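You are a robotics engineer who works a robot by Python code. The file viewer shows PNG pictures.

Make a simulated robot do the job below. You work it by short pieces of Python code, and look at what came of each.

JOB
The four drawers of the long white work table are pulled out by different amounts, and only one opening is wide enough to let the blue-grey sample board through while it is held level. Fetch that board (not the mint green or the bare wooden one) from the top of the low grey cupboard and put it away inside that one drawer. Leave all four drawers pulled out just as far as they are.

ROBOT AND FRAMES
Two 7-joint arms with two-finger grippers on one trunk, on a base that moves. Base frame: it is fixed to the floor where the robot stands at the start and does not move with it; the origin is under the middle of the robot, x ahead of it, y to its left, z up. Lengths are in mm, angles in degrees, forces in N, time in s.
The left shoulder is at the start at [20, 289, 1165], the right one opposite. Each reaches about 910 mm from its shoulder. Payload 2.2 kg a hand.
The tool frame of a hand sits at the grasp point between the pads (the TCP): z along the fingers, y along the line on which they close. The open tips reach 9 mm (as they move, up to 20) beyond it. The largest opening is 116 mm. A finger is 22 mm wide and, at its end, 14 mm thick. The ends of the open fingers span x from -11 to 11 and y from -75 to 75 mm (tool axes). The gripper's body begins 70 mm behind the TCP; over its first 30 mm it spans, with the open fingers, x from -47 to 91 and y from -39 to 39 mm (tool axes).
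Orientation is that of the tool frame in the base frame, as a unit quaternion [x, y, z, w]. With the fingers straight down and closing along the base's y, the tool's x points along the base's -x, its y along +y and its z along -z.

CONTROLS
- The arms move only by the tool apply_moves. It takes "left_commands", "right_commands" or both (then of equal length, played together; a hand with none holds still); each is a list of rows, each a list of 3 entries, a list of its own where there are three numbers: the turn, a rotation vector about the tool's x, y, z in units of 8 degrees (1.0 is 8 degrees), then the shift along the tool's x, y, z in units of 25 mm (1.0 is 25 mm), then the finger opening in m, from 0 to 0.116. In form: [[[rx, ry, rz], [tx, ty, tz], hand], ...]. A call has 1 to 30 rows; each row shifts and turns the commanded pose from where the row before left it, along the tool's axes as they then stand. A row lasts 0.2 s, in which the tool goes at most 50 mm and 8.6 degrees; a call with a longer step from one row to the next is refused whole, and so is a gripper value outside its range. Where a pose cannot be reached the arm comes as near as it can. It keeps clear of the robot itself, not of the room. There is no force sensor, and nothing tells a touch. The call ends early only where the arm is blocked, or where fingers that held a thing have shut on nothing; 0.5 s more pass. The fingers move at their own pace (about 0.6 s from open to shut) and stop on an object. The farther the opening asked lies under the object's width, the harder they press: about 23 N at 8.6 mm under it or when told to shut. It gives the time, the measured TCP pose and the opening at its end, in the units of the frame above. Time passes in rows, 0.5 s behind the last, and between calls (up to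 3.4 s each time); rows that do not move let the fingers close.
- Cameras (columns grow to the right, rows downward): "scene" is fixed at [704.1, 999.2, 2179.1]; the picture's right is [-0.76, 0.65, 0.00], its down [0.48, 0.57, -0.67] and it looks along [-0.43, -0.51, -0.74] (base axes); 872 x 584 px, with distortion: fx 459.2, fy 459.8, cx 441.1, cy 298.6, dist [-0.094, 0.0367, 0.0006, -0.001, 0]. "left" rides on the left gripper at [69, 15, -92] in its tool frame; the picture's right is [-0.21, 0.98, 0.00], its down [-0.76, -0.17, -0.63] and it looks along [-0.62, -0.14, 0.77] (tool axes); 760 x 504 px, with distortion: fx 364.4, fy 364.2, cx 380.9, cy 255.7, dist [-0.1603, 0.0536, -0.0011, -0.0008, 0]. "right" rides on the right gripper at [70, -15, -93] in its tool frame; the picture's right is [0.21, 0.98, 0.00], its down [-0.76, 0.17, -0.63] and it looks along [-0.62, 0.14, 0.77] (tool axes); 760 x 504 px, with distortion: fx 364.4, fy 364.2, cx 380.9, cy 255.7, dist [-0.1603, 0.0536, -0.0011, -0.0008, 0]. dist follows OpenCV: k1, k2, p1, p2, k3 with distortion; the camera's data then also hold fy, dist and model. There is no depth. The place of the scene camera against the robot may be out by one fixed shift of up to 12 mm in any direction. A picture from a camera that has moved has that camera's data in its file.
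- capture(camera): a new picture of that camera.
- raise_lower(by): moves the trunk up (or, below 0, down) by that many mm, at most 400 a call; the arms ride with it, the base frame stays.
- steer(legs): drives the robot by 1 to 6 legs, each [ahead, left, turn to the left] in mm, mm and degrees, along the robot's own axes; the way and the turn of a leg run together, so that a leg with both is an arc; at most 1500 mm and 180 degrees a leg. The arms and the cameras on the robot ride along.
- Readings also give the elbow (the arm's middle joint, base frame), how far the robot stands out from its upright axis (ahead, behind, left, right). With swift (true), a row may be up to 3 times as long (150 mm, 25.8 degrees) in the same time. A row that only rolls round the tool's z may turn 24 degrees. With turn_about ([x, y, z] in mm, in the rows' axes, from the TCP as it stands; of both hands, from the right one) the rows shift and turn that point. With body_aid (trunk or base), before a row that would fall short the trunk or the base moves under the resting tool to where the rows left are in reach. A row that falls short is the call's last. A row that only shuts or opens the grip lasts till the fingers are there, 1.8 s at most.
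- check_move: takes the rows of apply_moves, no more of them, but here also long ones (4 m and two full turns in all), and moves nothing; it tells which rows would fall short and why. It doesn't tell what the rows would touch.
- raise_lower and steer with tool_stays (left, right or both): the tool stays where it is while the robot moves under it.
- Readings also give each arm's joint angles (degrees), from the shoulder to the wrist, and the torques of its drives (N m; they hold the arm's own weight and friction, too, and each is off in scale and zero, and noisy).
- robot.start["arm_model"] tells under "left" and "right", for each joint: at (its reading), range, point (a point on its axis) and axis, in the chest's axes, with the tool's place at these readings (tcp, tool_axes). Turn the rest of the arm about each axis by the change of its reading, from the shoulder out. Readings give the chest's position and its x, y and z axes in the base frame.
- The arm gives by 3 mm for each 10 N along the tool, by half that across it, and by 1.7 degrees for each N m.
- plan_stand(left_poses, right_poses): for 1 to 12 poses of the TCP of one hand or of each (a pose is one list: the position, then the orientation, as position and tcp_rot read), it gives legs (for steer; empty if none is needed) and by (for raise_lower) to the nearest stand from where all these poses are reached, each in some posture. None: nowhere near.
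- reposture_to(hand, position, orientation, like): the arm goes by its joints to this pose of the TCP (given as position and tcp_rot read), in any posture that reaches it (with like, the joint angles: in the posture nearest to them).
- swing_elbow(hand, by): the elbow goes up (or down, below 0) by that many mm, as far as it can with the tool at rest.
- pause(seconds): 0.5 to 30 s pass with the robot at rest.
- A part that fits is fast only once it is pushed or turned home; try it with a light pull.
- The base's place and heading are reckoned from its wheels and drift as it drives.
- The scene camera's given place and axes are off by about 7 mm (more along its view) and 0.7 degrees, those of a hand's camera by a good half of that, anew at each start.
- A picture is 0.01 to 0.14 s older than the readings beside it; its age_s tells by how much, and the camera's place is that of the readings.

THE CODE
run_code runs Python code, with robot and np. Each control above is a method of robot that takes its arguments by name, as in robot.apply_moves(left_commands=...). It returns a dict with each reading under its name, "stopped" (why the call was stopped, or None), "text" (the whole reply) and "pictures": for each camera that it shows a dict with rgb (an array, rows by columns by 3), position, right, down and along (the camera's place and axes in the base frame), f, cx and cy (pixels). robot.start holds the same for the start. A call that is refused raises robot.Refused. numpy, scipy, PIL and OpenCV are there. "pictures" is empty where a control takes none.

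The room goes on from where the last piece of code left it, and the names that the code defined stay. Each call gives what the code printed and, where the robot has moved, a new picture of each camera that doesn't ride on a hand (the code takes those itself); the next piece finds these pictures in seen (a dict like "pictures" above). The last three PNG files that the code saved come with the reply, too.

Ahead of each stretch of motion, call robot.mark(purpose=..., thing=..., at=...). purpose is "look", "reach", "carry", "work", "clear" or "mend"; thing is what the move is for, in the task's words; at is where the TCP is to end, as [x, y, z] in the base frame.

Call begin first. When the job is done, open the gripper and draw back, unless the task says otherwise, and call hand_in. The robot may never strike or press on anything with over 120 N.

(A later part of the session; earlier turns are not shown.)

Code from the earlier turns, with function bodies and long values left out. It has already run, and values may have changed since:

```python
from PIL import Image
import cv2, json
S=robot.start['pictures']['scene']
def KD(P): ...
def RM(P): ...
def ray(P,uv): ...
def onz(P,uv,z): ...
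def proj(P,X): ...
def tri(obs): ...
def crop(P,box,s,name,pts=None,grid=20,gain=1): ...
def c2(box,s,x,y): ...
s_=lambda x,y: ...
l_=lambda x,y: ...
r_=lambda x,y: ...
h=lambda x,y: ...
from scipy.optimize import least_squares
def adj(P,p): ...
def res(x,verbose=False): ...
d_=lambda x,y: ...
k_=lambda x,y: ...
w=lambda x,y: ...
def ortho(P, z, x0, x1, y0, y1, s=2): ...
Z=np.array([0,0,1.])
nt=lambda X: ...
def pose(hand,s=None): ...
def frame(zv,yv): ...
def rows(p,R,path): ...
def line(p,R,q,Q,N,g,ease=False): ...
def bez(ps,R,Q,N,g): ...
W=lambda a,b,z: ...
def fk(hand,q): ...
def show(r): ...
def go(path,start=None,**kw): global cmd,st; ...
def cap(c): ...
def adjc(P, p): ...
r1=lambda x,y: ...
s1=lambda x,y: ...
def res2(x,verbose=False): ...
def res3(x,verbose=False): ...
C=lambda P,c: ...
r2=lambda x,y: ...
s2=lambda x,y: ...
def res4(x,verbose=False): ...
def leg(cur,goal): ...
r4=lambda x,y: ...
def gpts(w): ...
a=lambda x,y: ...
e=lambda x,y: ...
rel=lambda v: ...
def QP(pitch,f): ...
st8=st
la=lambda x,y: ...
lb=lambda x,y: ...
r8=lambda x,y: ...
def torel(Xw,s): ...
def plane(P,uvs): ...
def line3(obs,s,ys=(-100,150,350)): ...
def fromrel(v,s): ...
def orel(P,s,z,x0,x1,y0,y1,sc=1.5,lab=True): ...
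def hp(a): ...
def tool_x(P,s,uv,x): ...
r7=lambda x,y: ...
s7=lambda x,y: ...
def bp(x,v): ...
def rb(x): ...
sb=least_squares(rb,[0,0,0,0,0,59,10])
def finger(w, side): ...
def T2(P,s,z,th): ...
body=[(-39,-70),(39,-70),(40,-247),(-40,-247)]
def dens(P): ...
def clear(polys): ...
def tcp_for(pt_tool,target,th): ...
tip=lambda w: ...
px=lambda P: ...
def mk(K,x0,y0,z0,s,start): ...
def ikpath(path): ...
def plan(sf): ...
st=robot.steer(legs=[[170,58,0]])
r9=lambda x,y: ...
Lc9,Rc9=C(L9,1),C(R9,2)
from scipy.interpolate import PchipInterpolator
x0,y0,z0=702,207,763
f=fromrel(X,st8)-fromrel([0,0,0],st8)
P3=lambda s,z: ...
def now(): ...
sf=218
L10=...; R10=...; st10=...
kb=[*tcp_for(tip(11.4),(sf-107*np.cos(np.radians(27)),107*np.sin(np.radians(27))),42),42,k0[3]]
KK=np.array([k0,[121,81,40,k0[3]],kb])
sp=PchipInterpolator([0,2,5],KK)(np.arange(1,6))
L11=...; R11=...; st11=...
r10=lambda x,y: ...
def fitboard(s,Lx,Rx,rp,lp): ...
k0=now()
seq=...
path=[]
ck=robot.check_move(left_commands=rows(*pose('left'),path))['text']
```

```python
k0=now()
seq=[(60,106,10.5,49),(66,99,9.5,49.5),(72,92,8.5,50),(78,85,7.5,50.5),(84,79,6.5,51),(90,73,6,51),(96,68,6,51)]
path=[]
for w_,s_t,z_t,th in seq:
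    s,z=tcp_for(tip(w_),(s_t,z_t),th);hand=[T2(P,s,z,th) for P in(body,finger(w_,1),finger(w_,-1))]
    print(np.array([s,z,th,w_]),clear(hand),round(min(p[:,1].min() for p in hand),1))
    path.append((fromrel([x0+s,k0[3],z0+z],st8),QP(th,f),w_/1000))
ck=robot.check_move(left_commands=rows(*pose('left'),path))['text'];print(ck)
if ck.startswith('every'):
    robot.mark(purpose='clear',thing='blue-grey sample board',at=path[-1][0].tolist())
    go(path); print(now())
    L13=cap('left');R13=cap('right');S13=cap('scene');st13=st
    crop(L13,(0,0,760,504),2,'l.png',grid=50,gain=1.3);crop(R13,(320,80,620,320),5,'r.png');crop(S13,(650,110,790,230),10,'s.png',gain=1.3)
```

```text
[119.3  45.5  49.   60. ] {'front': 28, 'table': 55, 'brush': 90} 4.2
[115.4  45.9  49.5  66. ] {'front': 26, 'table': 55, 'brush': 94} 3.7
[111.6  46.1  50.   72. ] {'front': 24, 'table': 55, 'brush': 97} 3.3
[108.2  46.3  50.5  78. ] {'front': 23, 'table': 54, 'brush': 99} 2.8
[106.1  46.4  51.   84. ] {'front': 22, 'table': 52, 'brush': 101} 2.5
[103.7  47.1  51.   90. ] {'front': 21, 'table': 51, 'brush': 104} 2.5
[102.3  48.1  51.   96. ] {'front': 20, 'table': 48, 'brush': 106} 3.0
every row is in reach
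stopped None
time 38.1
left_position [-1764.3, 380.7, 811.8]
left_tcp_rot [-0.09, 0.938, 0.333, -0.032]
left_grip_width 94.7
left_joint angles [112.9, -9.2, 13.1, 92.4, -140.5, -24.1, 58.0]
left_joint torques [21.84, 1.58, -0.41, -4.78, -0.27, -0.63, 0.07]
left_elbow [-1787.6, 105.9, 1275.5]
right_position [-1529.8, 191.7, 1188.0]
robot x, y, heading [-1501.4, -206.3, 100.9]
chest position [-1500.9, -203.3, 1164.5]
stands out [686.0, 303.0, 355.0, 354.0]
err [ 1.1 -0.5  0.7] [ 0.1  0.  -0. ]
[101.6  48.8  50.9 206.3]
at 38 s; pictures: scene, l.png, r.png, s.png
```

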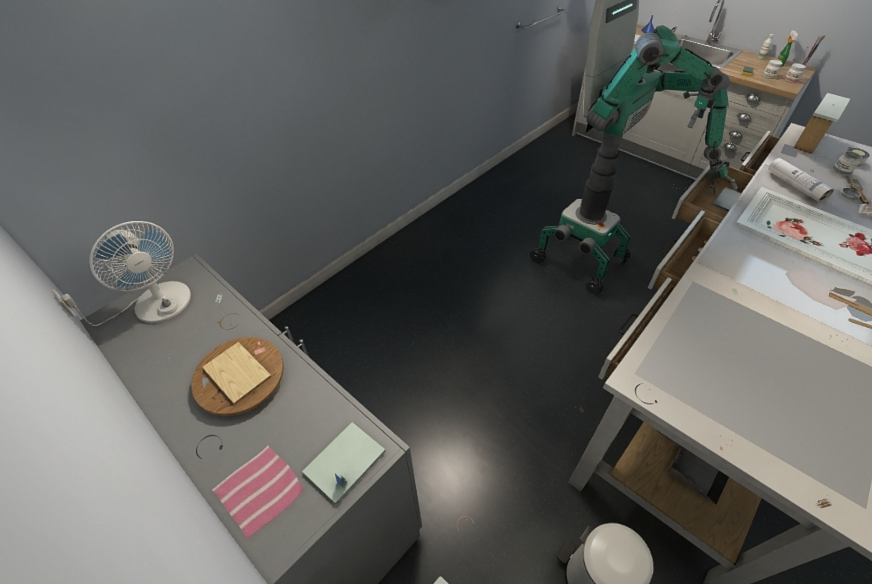

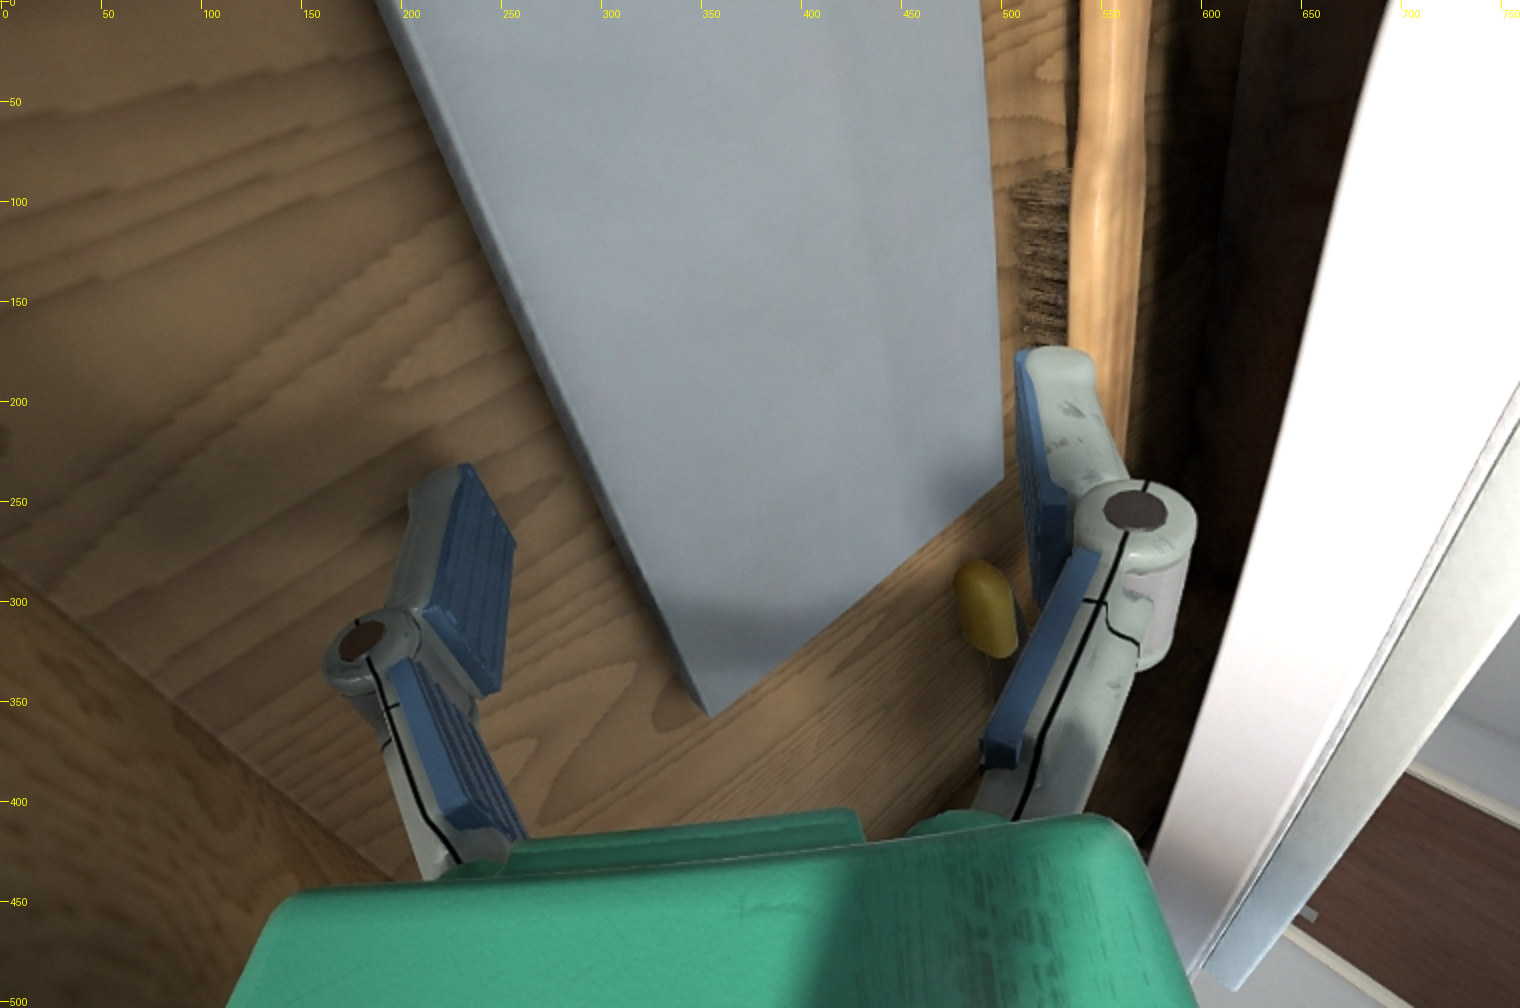

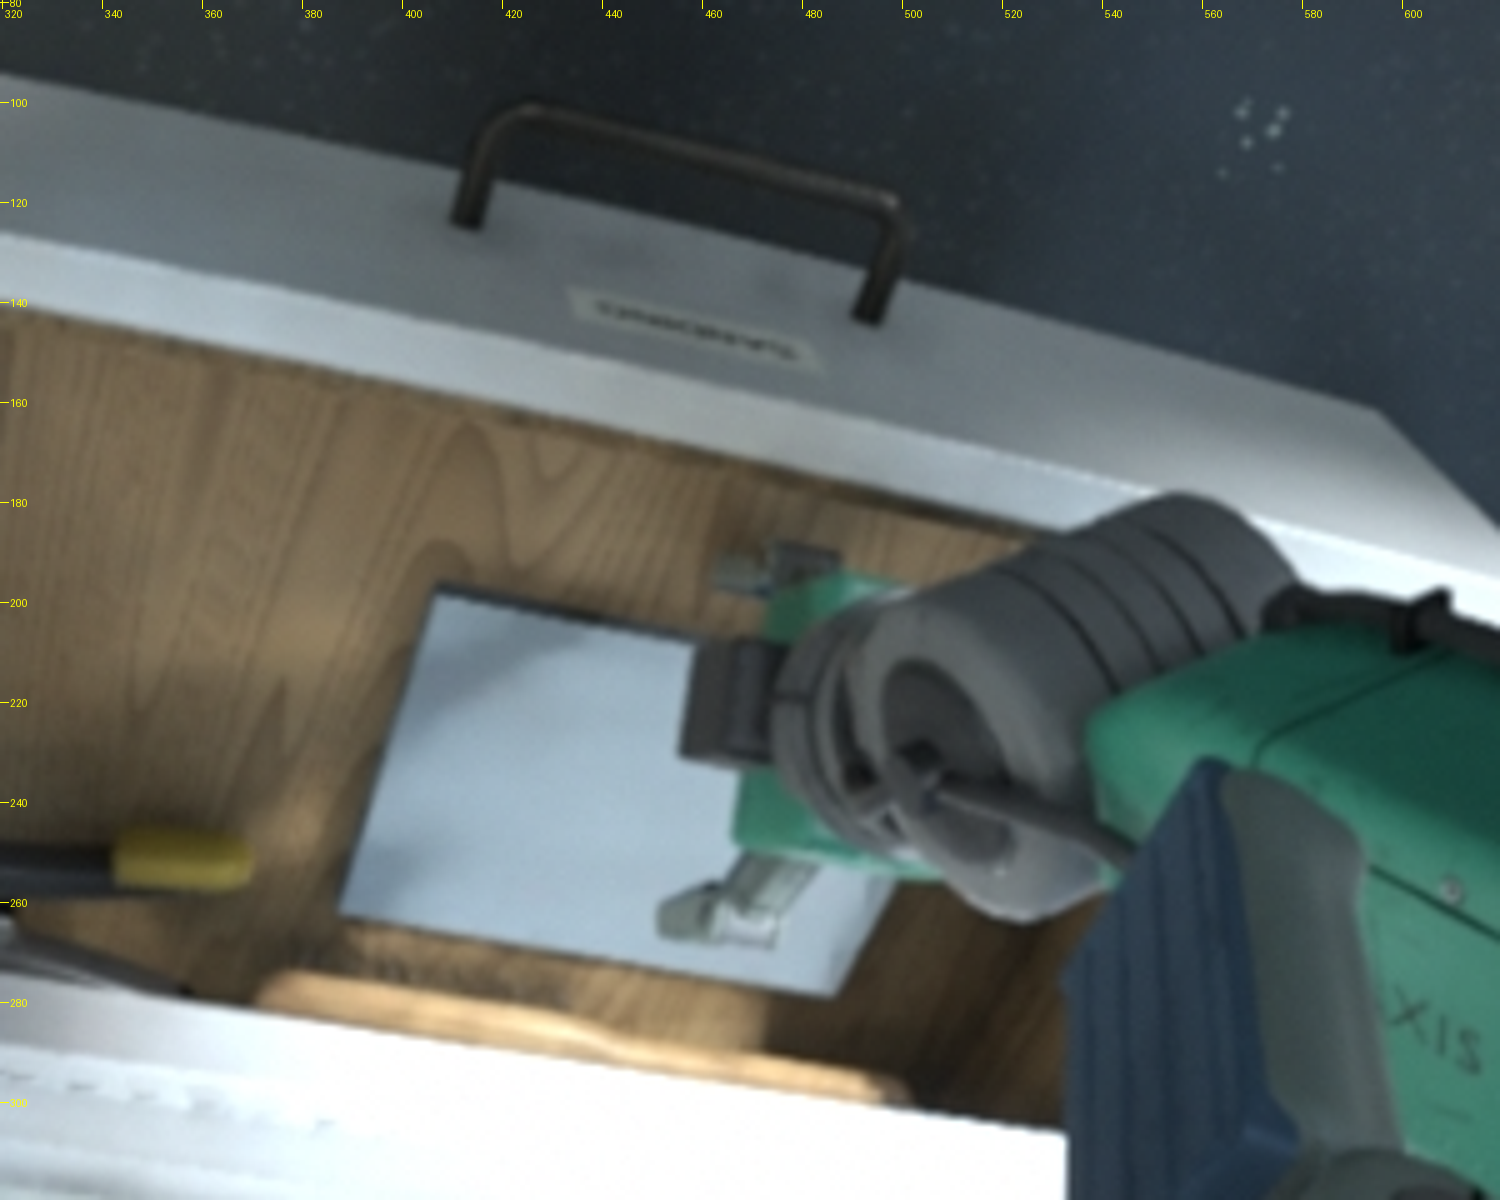

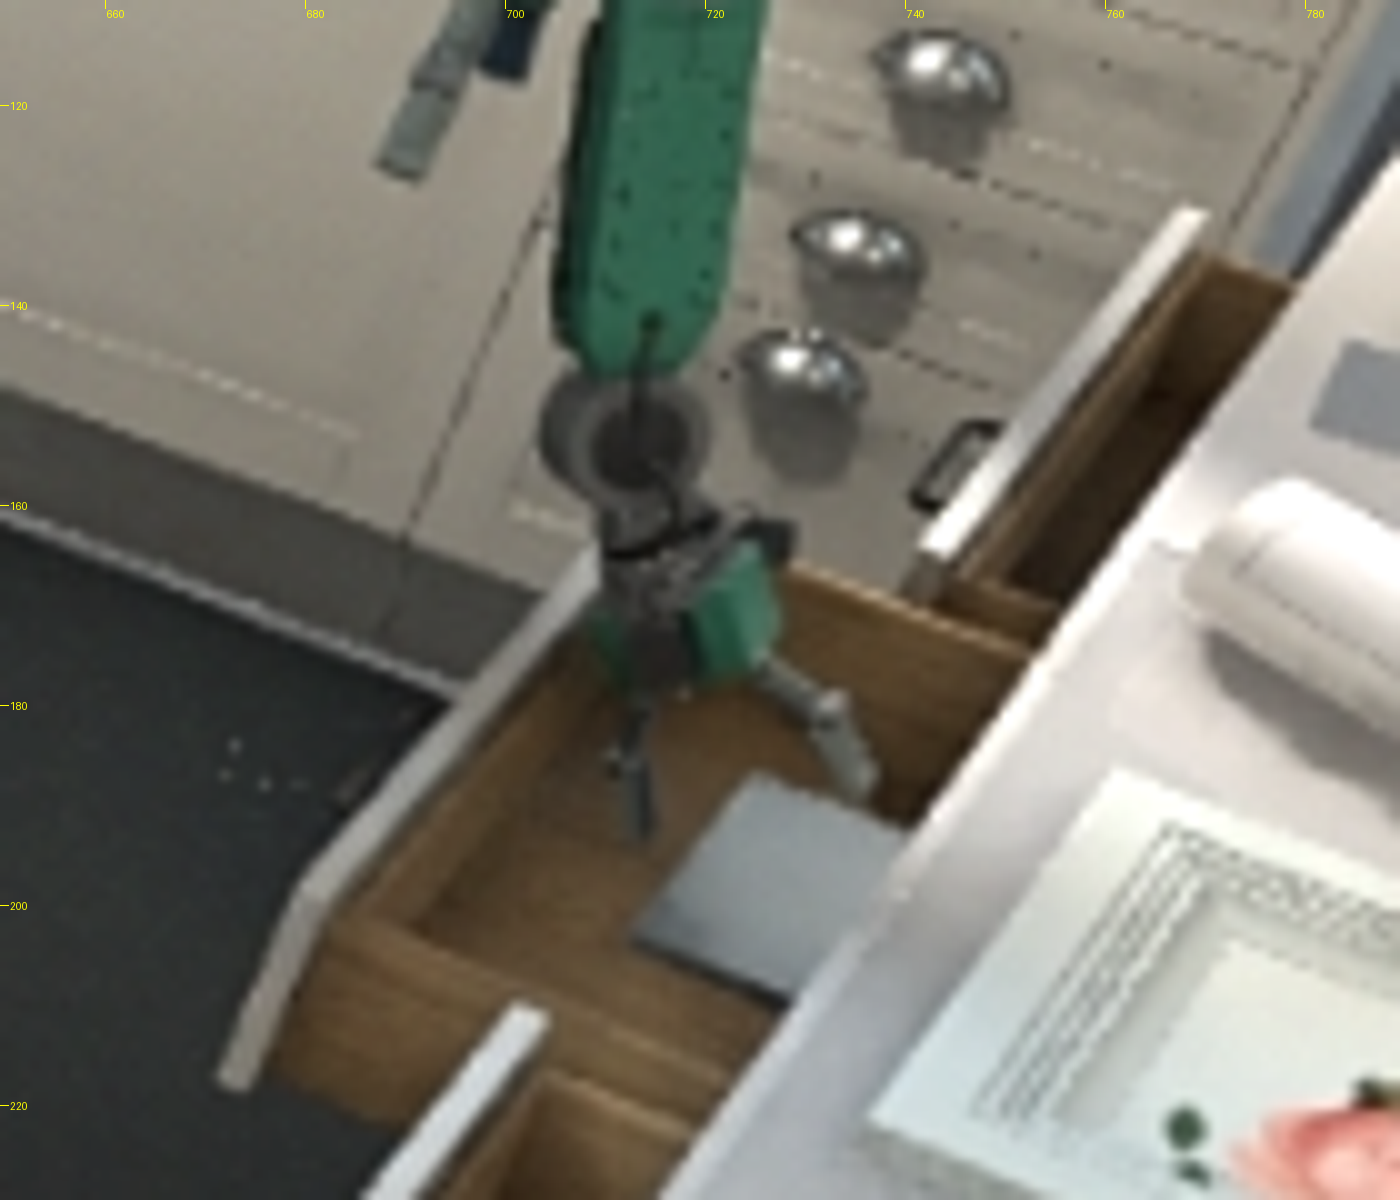

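```python
k0=now();p,R=pose('left')
path=bez([p,P3(102,190),P3(30,300)],R,QP(40,f),10,.096)
for q,Q,_ in path:
    v=torel(q,st8);zv=Q.apply(Z);th=np.degrees(np.arctan2(-zv[2],zv@f));print(clear([T2(P,v[0]-x0,v[2]-z0,th) for P in(body,finger(96,1),finger(96,-1))]),end=' ')
ck=robot.check_move(left_commands=rows(p,R,path))['text'];print(ck)
if ck.startswith('every'):
    robot.mark(purpose='clear',thing='blue-grey sample board',at=path[-1][0].tolist())
    go(path); print(now())
    L14=cap('left');R14=cap('right');S14=cap('scene')
    crop(R14,(0,0,760,504),2,'r.png',grid=0)
    up=lambda P,b,s:np.array(Image.fromarray(P['rgb']).crop(b).resize(((b[2]-b[0])*s,(b[3]-b[1])*s),Image.BICUBIC))
    b=(590,90,870,400);A,Bq=up(S,b,2),up(S14,b,2);b2=(90,210,370,520);A2,B2=up(S,b2,2),up(S14,b2,2)
    df=lambda A,B:np.clip(np.abs(A.astype(int)-B)*3,0,255).astype(np.uint8)
    Image.fromarray(np.vstack([np.hstack([A,Bq,df(A,Bq)]),np.hstack([A2,B2,df(A2,B2)])])).save('s.png')
    for nm,(u,v) in {'d1':(606,362),'d2':(656,272),'d3':(678,205),'d4':(767,134)}.items():
        g=lambda P:cv2.cvtColor(P['rgb'],cv2.COLOR_RGB2GRAY)[v-16:v+16,u-16:u+16].astype(np.float32)
        print(nm,cv2.findTransformECC(g(S),g(S14),np.eye(2,3,dtype=np.float32),cv2.MOTION_TRANSLATION)[1][:,2].round(2).tolist())
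```

```text
{'front': 29, 'table': 44, 'brush': 118} {'front': 28, 'table': 46, 'brush': 136} {'front': 37, 'table': 54, 'brush': 160} {'front': 51, 'table': 73, 'brush': 188} {'front': 66, 'table': 100, 'brush': 220} {'front': 80, 'table': 131, 'brush': 246} {'front': 98, 'table': 161, 'brush': 271} {'front': 117, 'table': 189, 'brush': 295} {'front': 135, 'table': 210, 'brush': 316} {'front': 149, 'table': 226, 'brush': 333} every row is in reach
stopped None
time 40.5
left_position [-1750.0, 311.3, 1062.5]
left_tcp_rot [-0.085, 0.904, 0.418, -0.041]
left_grip_width 94.7
left_joint angles [152.6, -8.4, 19.3, 120.4, -134.0, -23.8, 58.7]
left_joint torques [15.44, 3.61, -2.32, -6.61, -0.29, -0.76, 0.02]
left_elbow [-1764.0, -43.6, 1472.0]
right_position [-1529.6, 191.4, 1188.1]
robot x, y, heading [-1501.3, -206.3, 100.9]
chest position [-1501.8, -205.1, 1164.8]
stands out [609.0, 303.0, 354.0, 354.0]
err [ 1.4  1.  -0.5] [-0.4  0.1 -0.2]
[ 30.8 299.5  40.4 205.5]
d1 [0.029999999329447746, 0.11999999731779099]
d2 [0.10999999940395355, -0.029999999329447746]
d3 [-0.029999999329447746, 0.4000000059604645]
d4 [0.05000000074505806, 0.07000000029802322]
at 40 s; pictures: scene, r.png, s.png
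```

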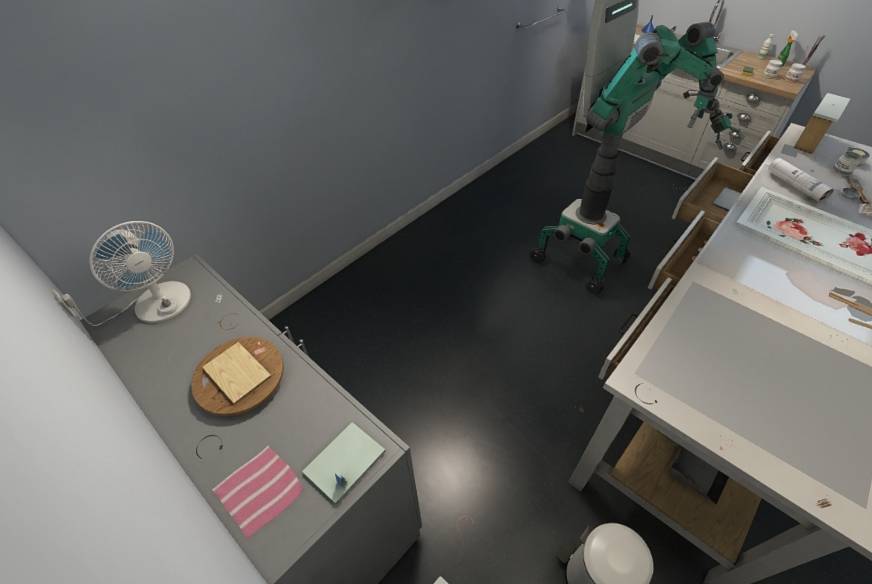

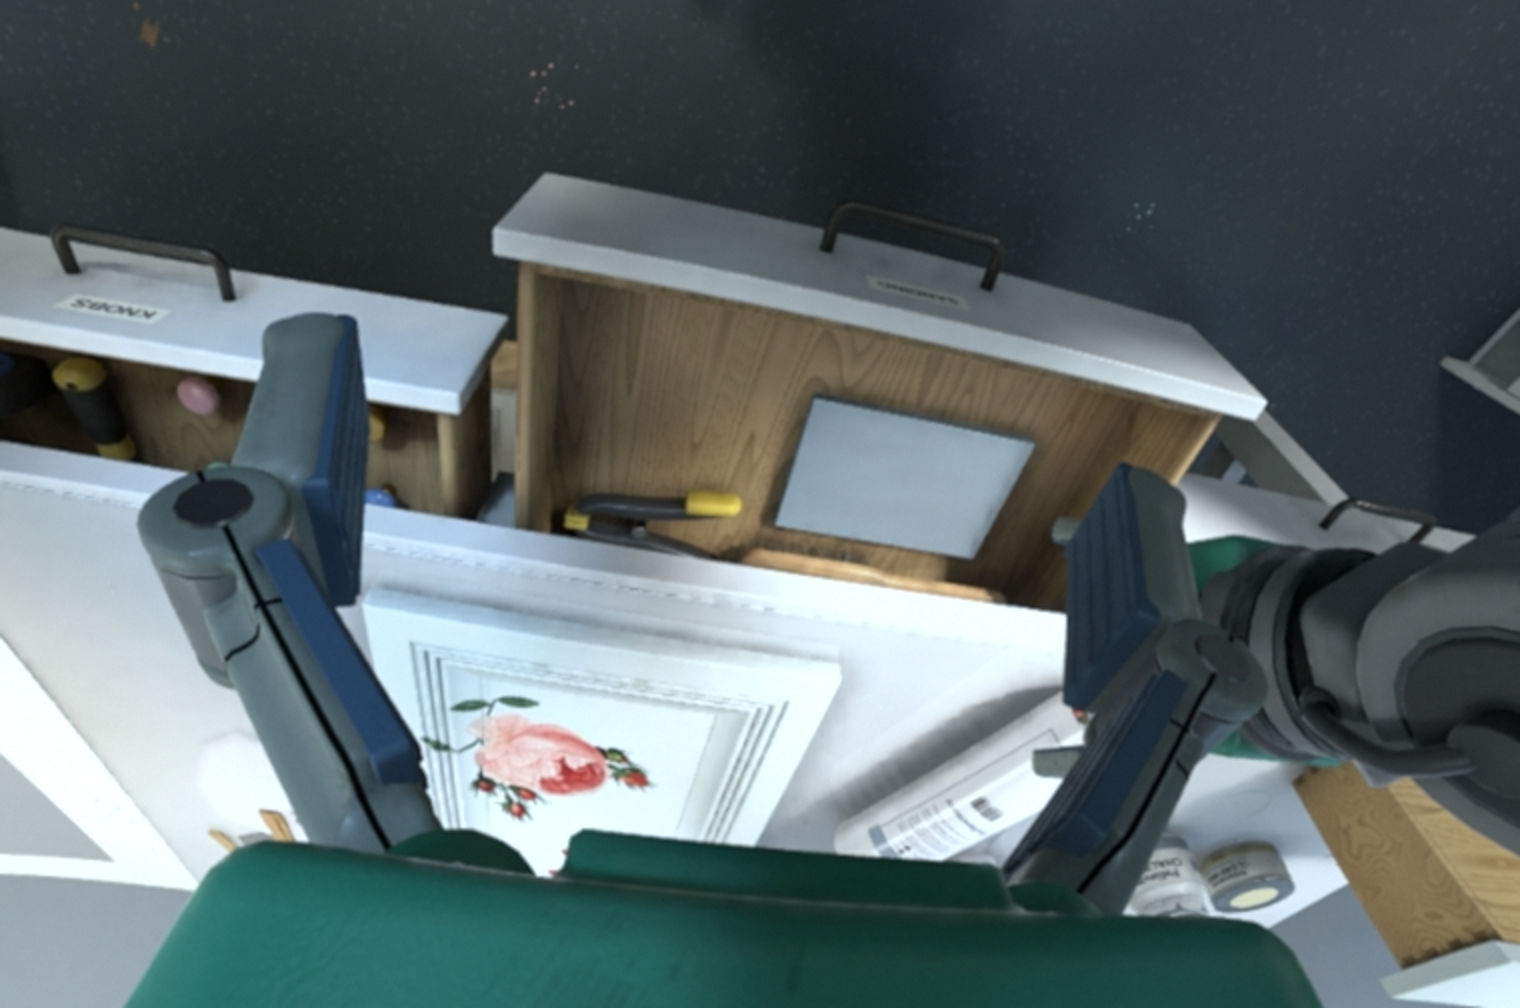

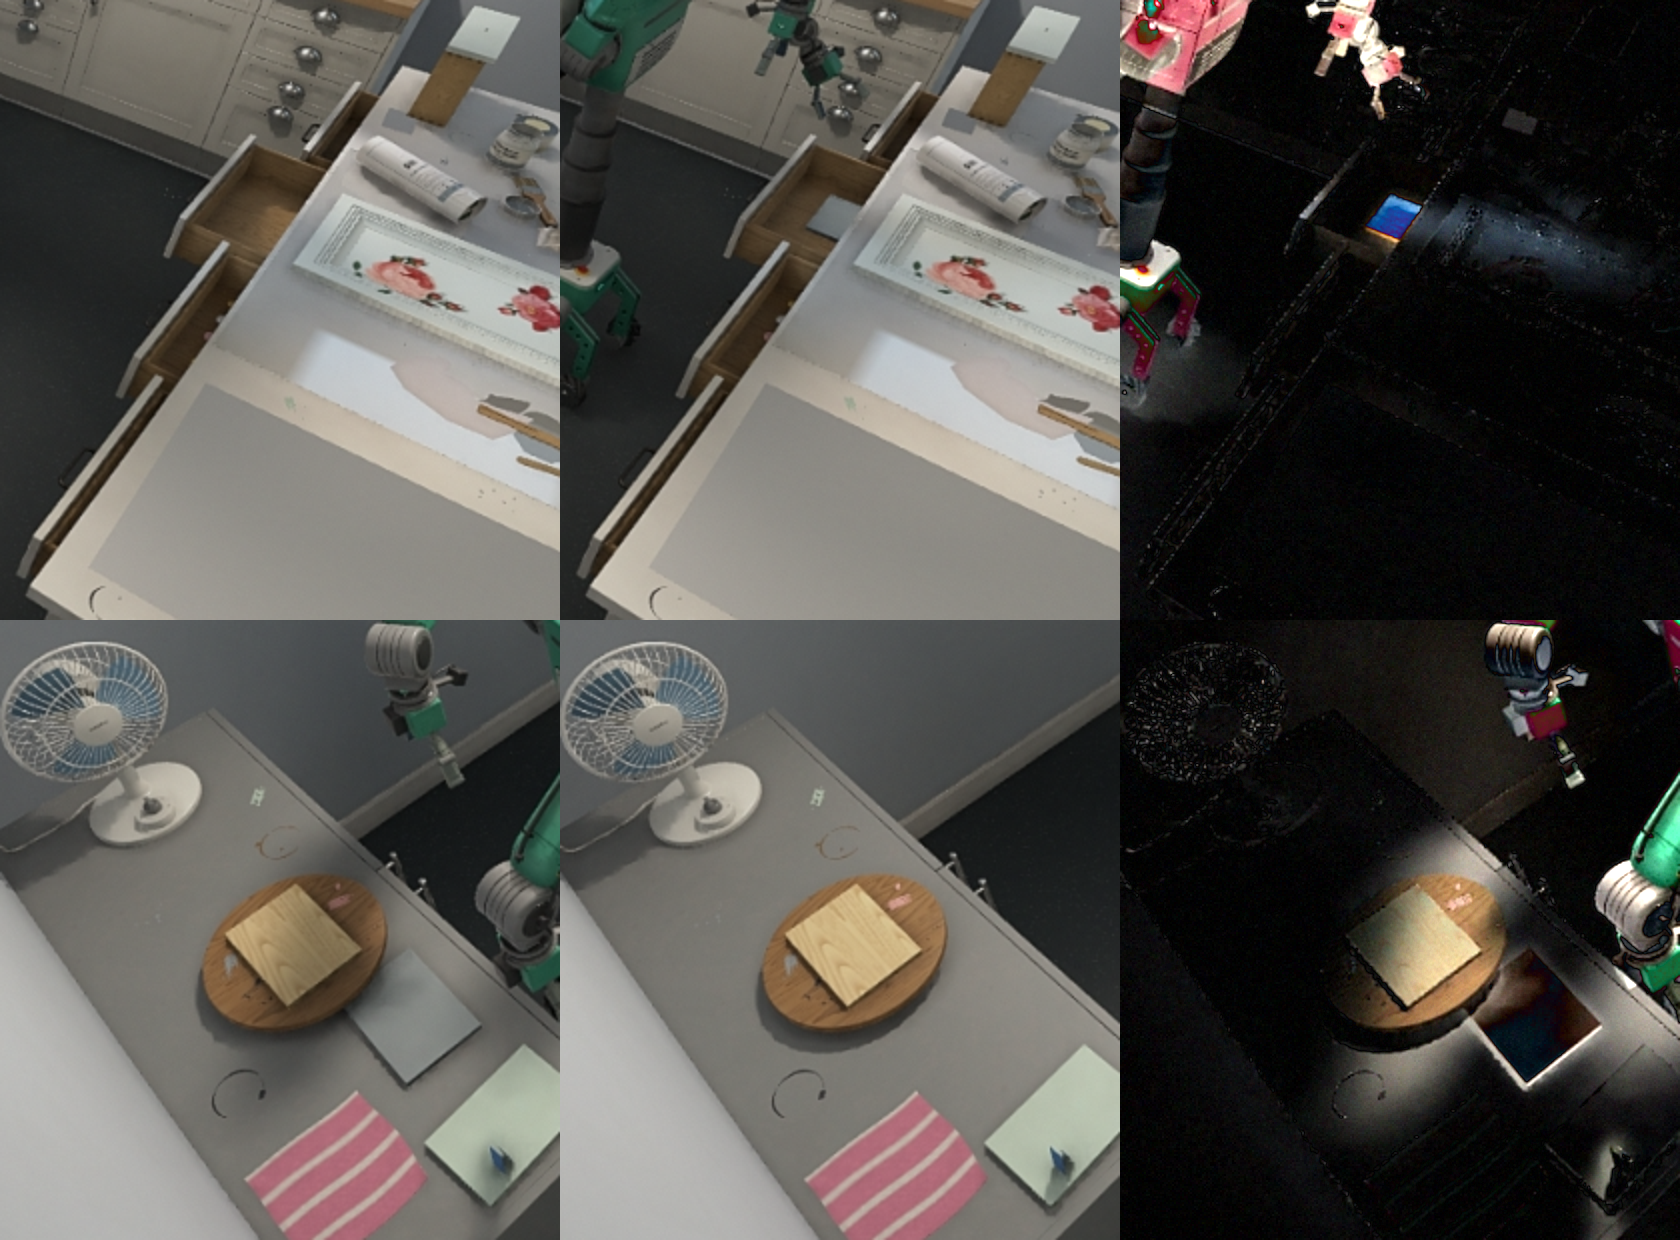

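Request:
hand_in()

```text
Handed in.
```

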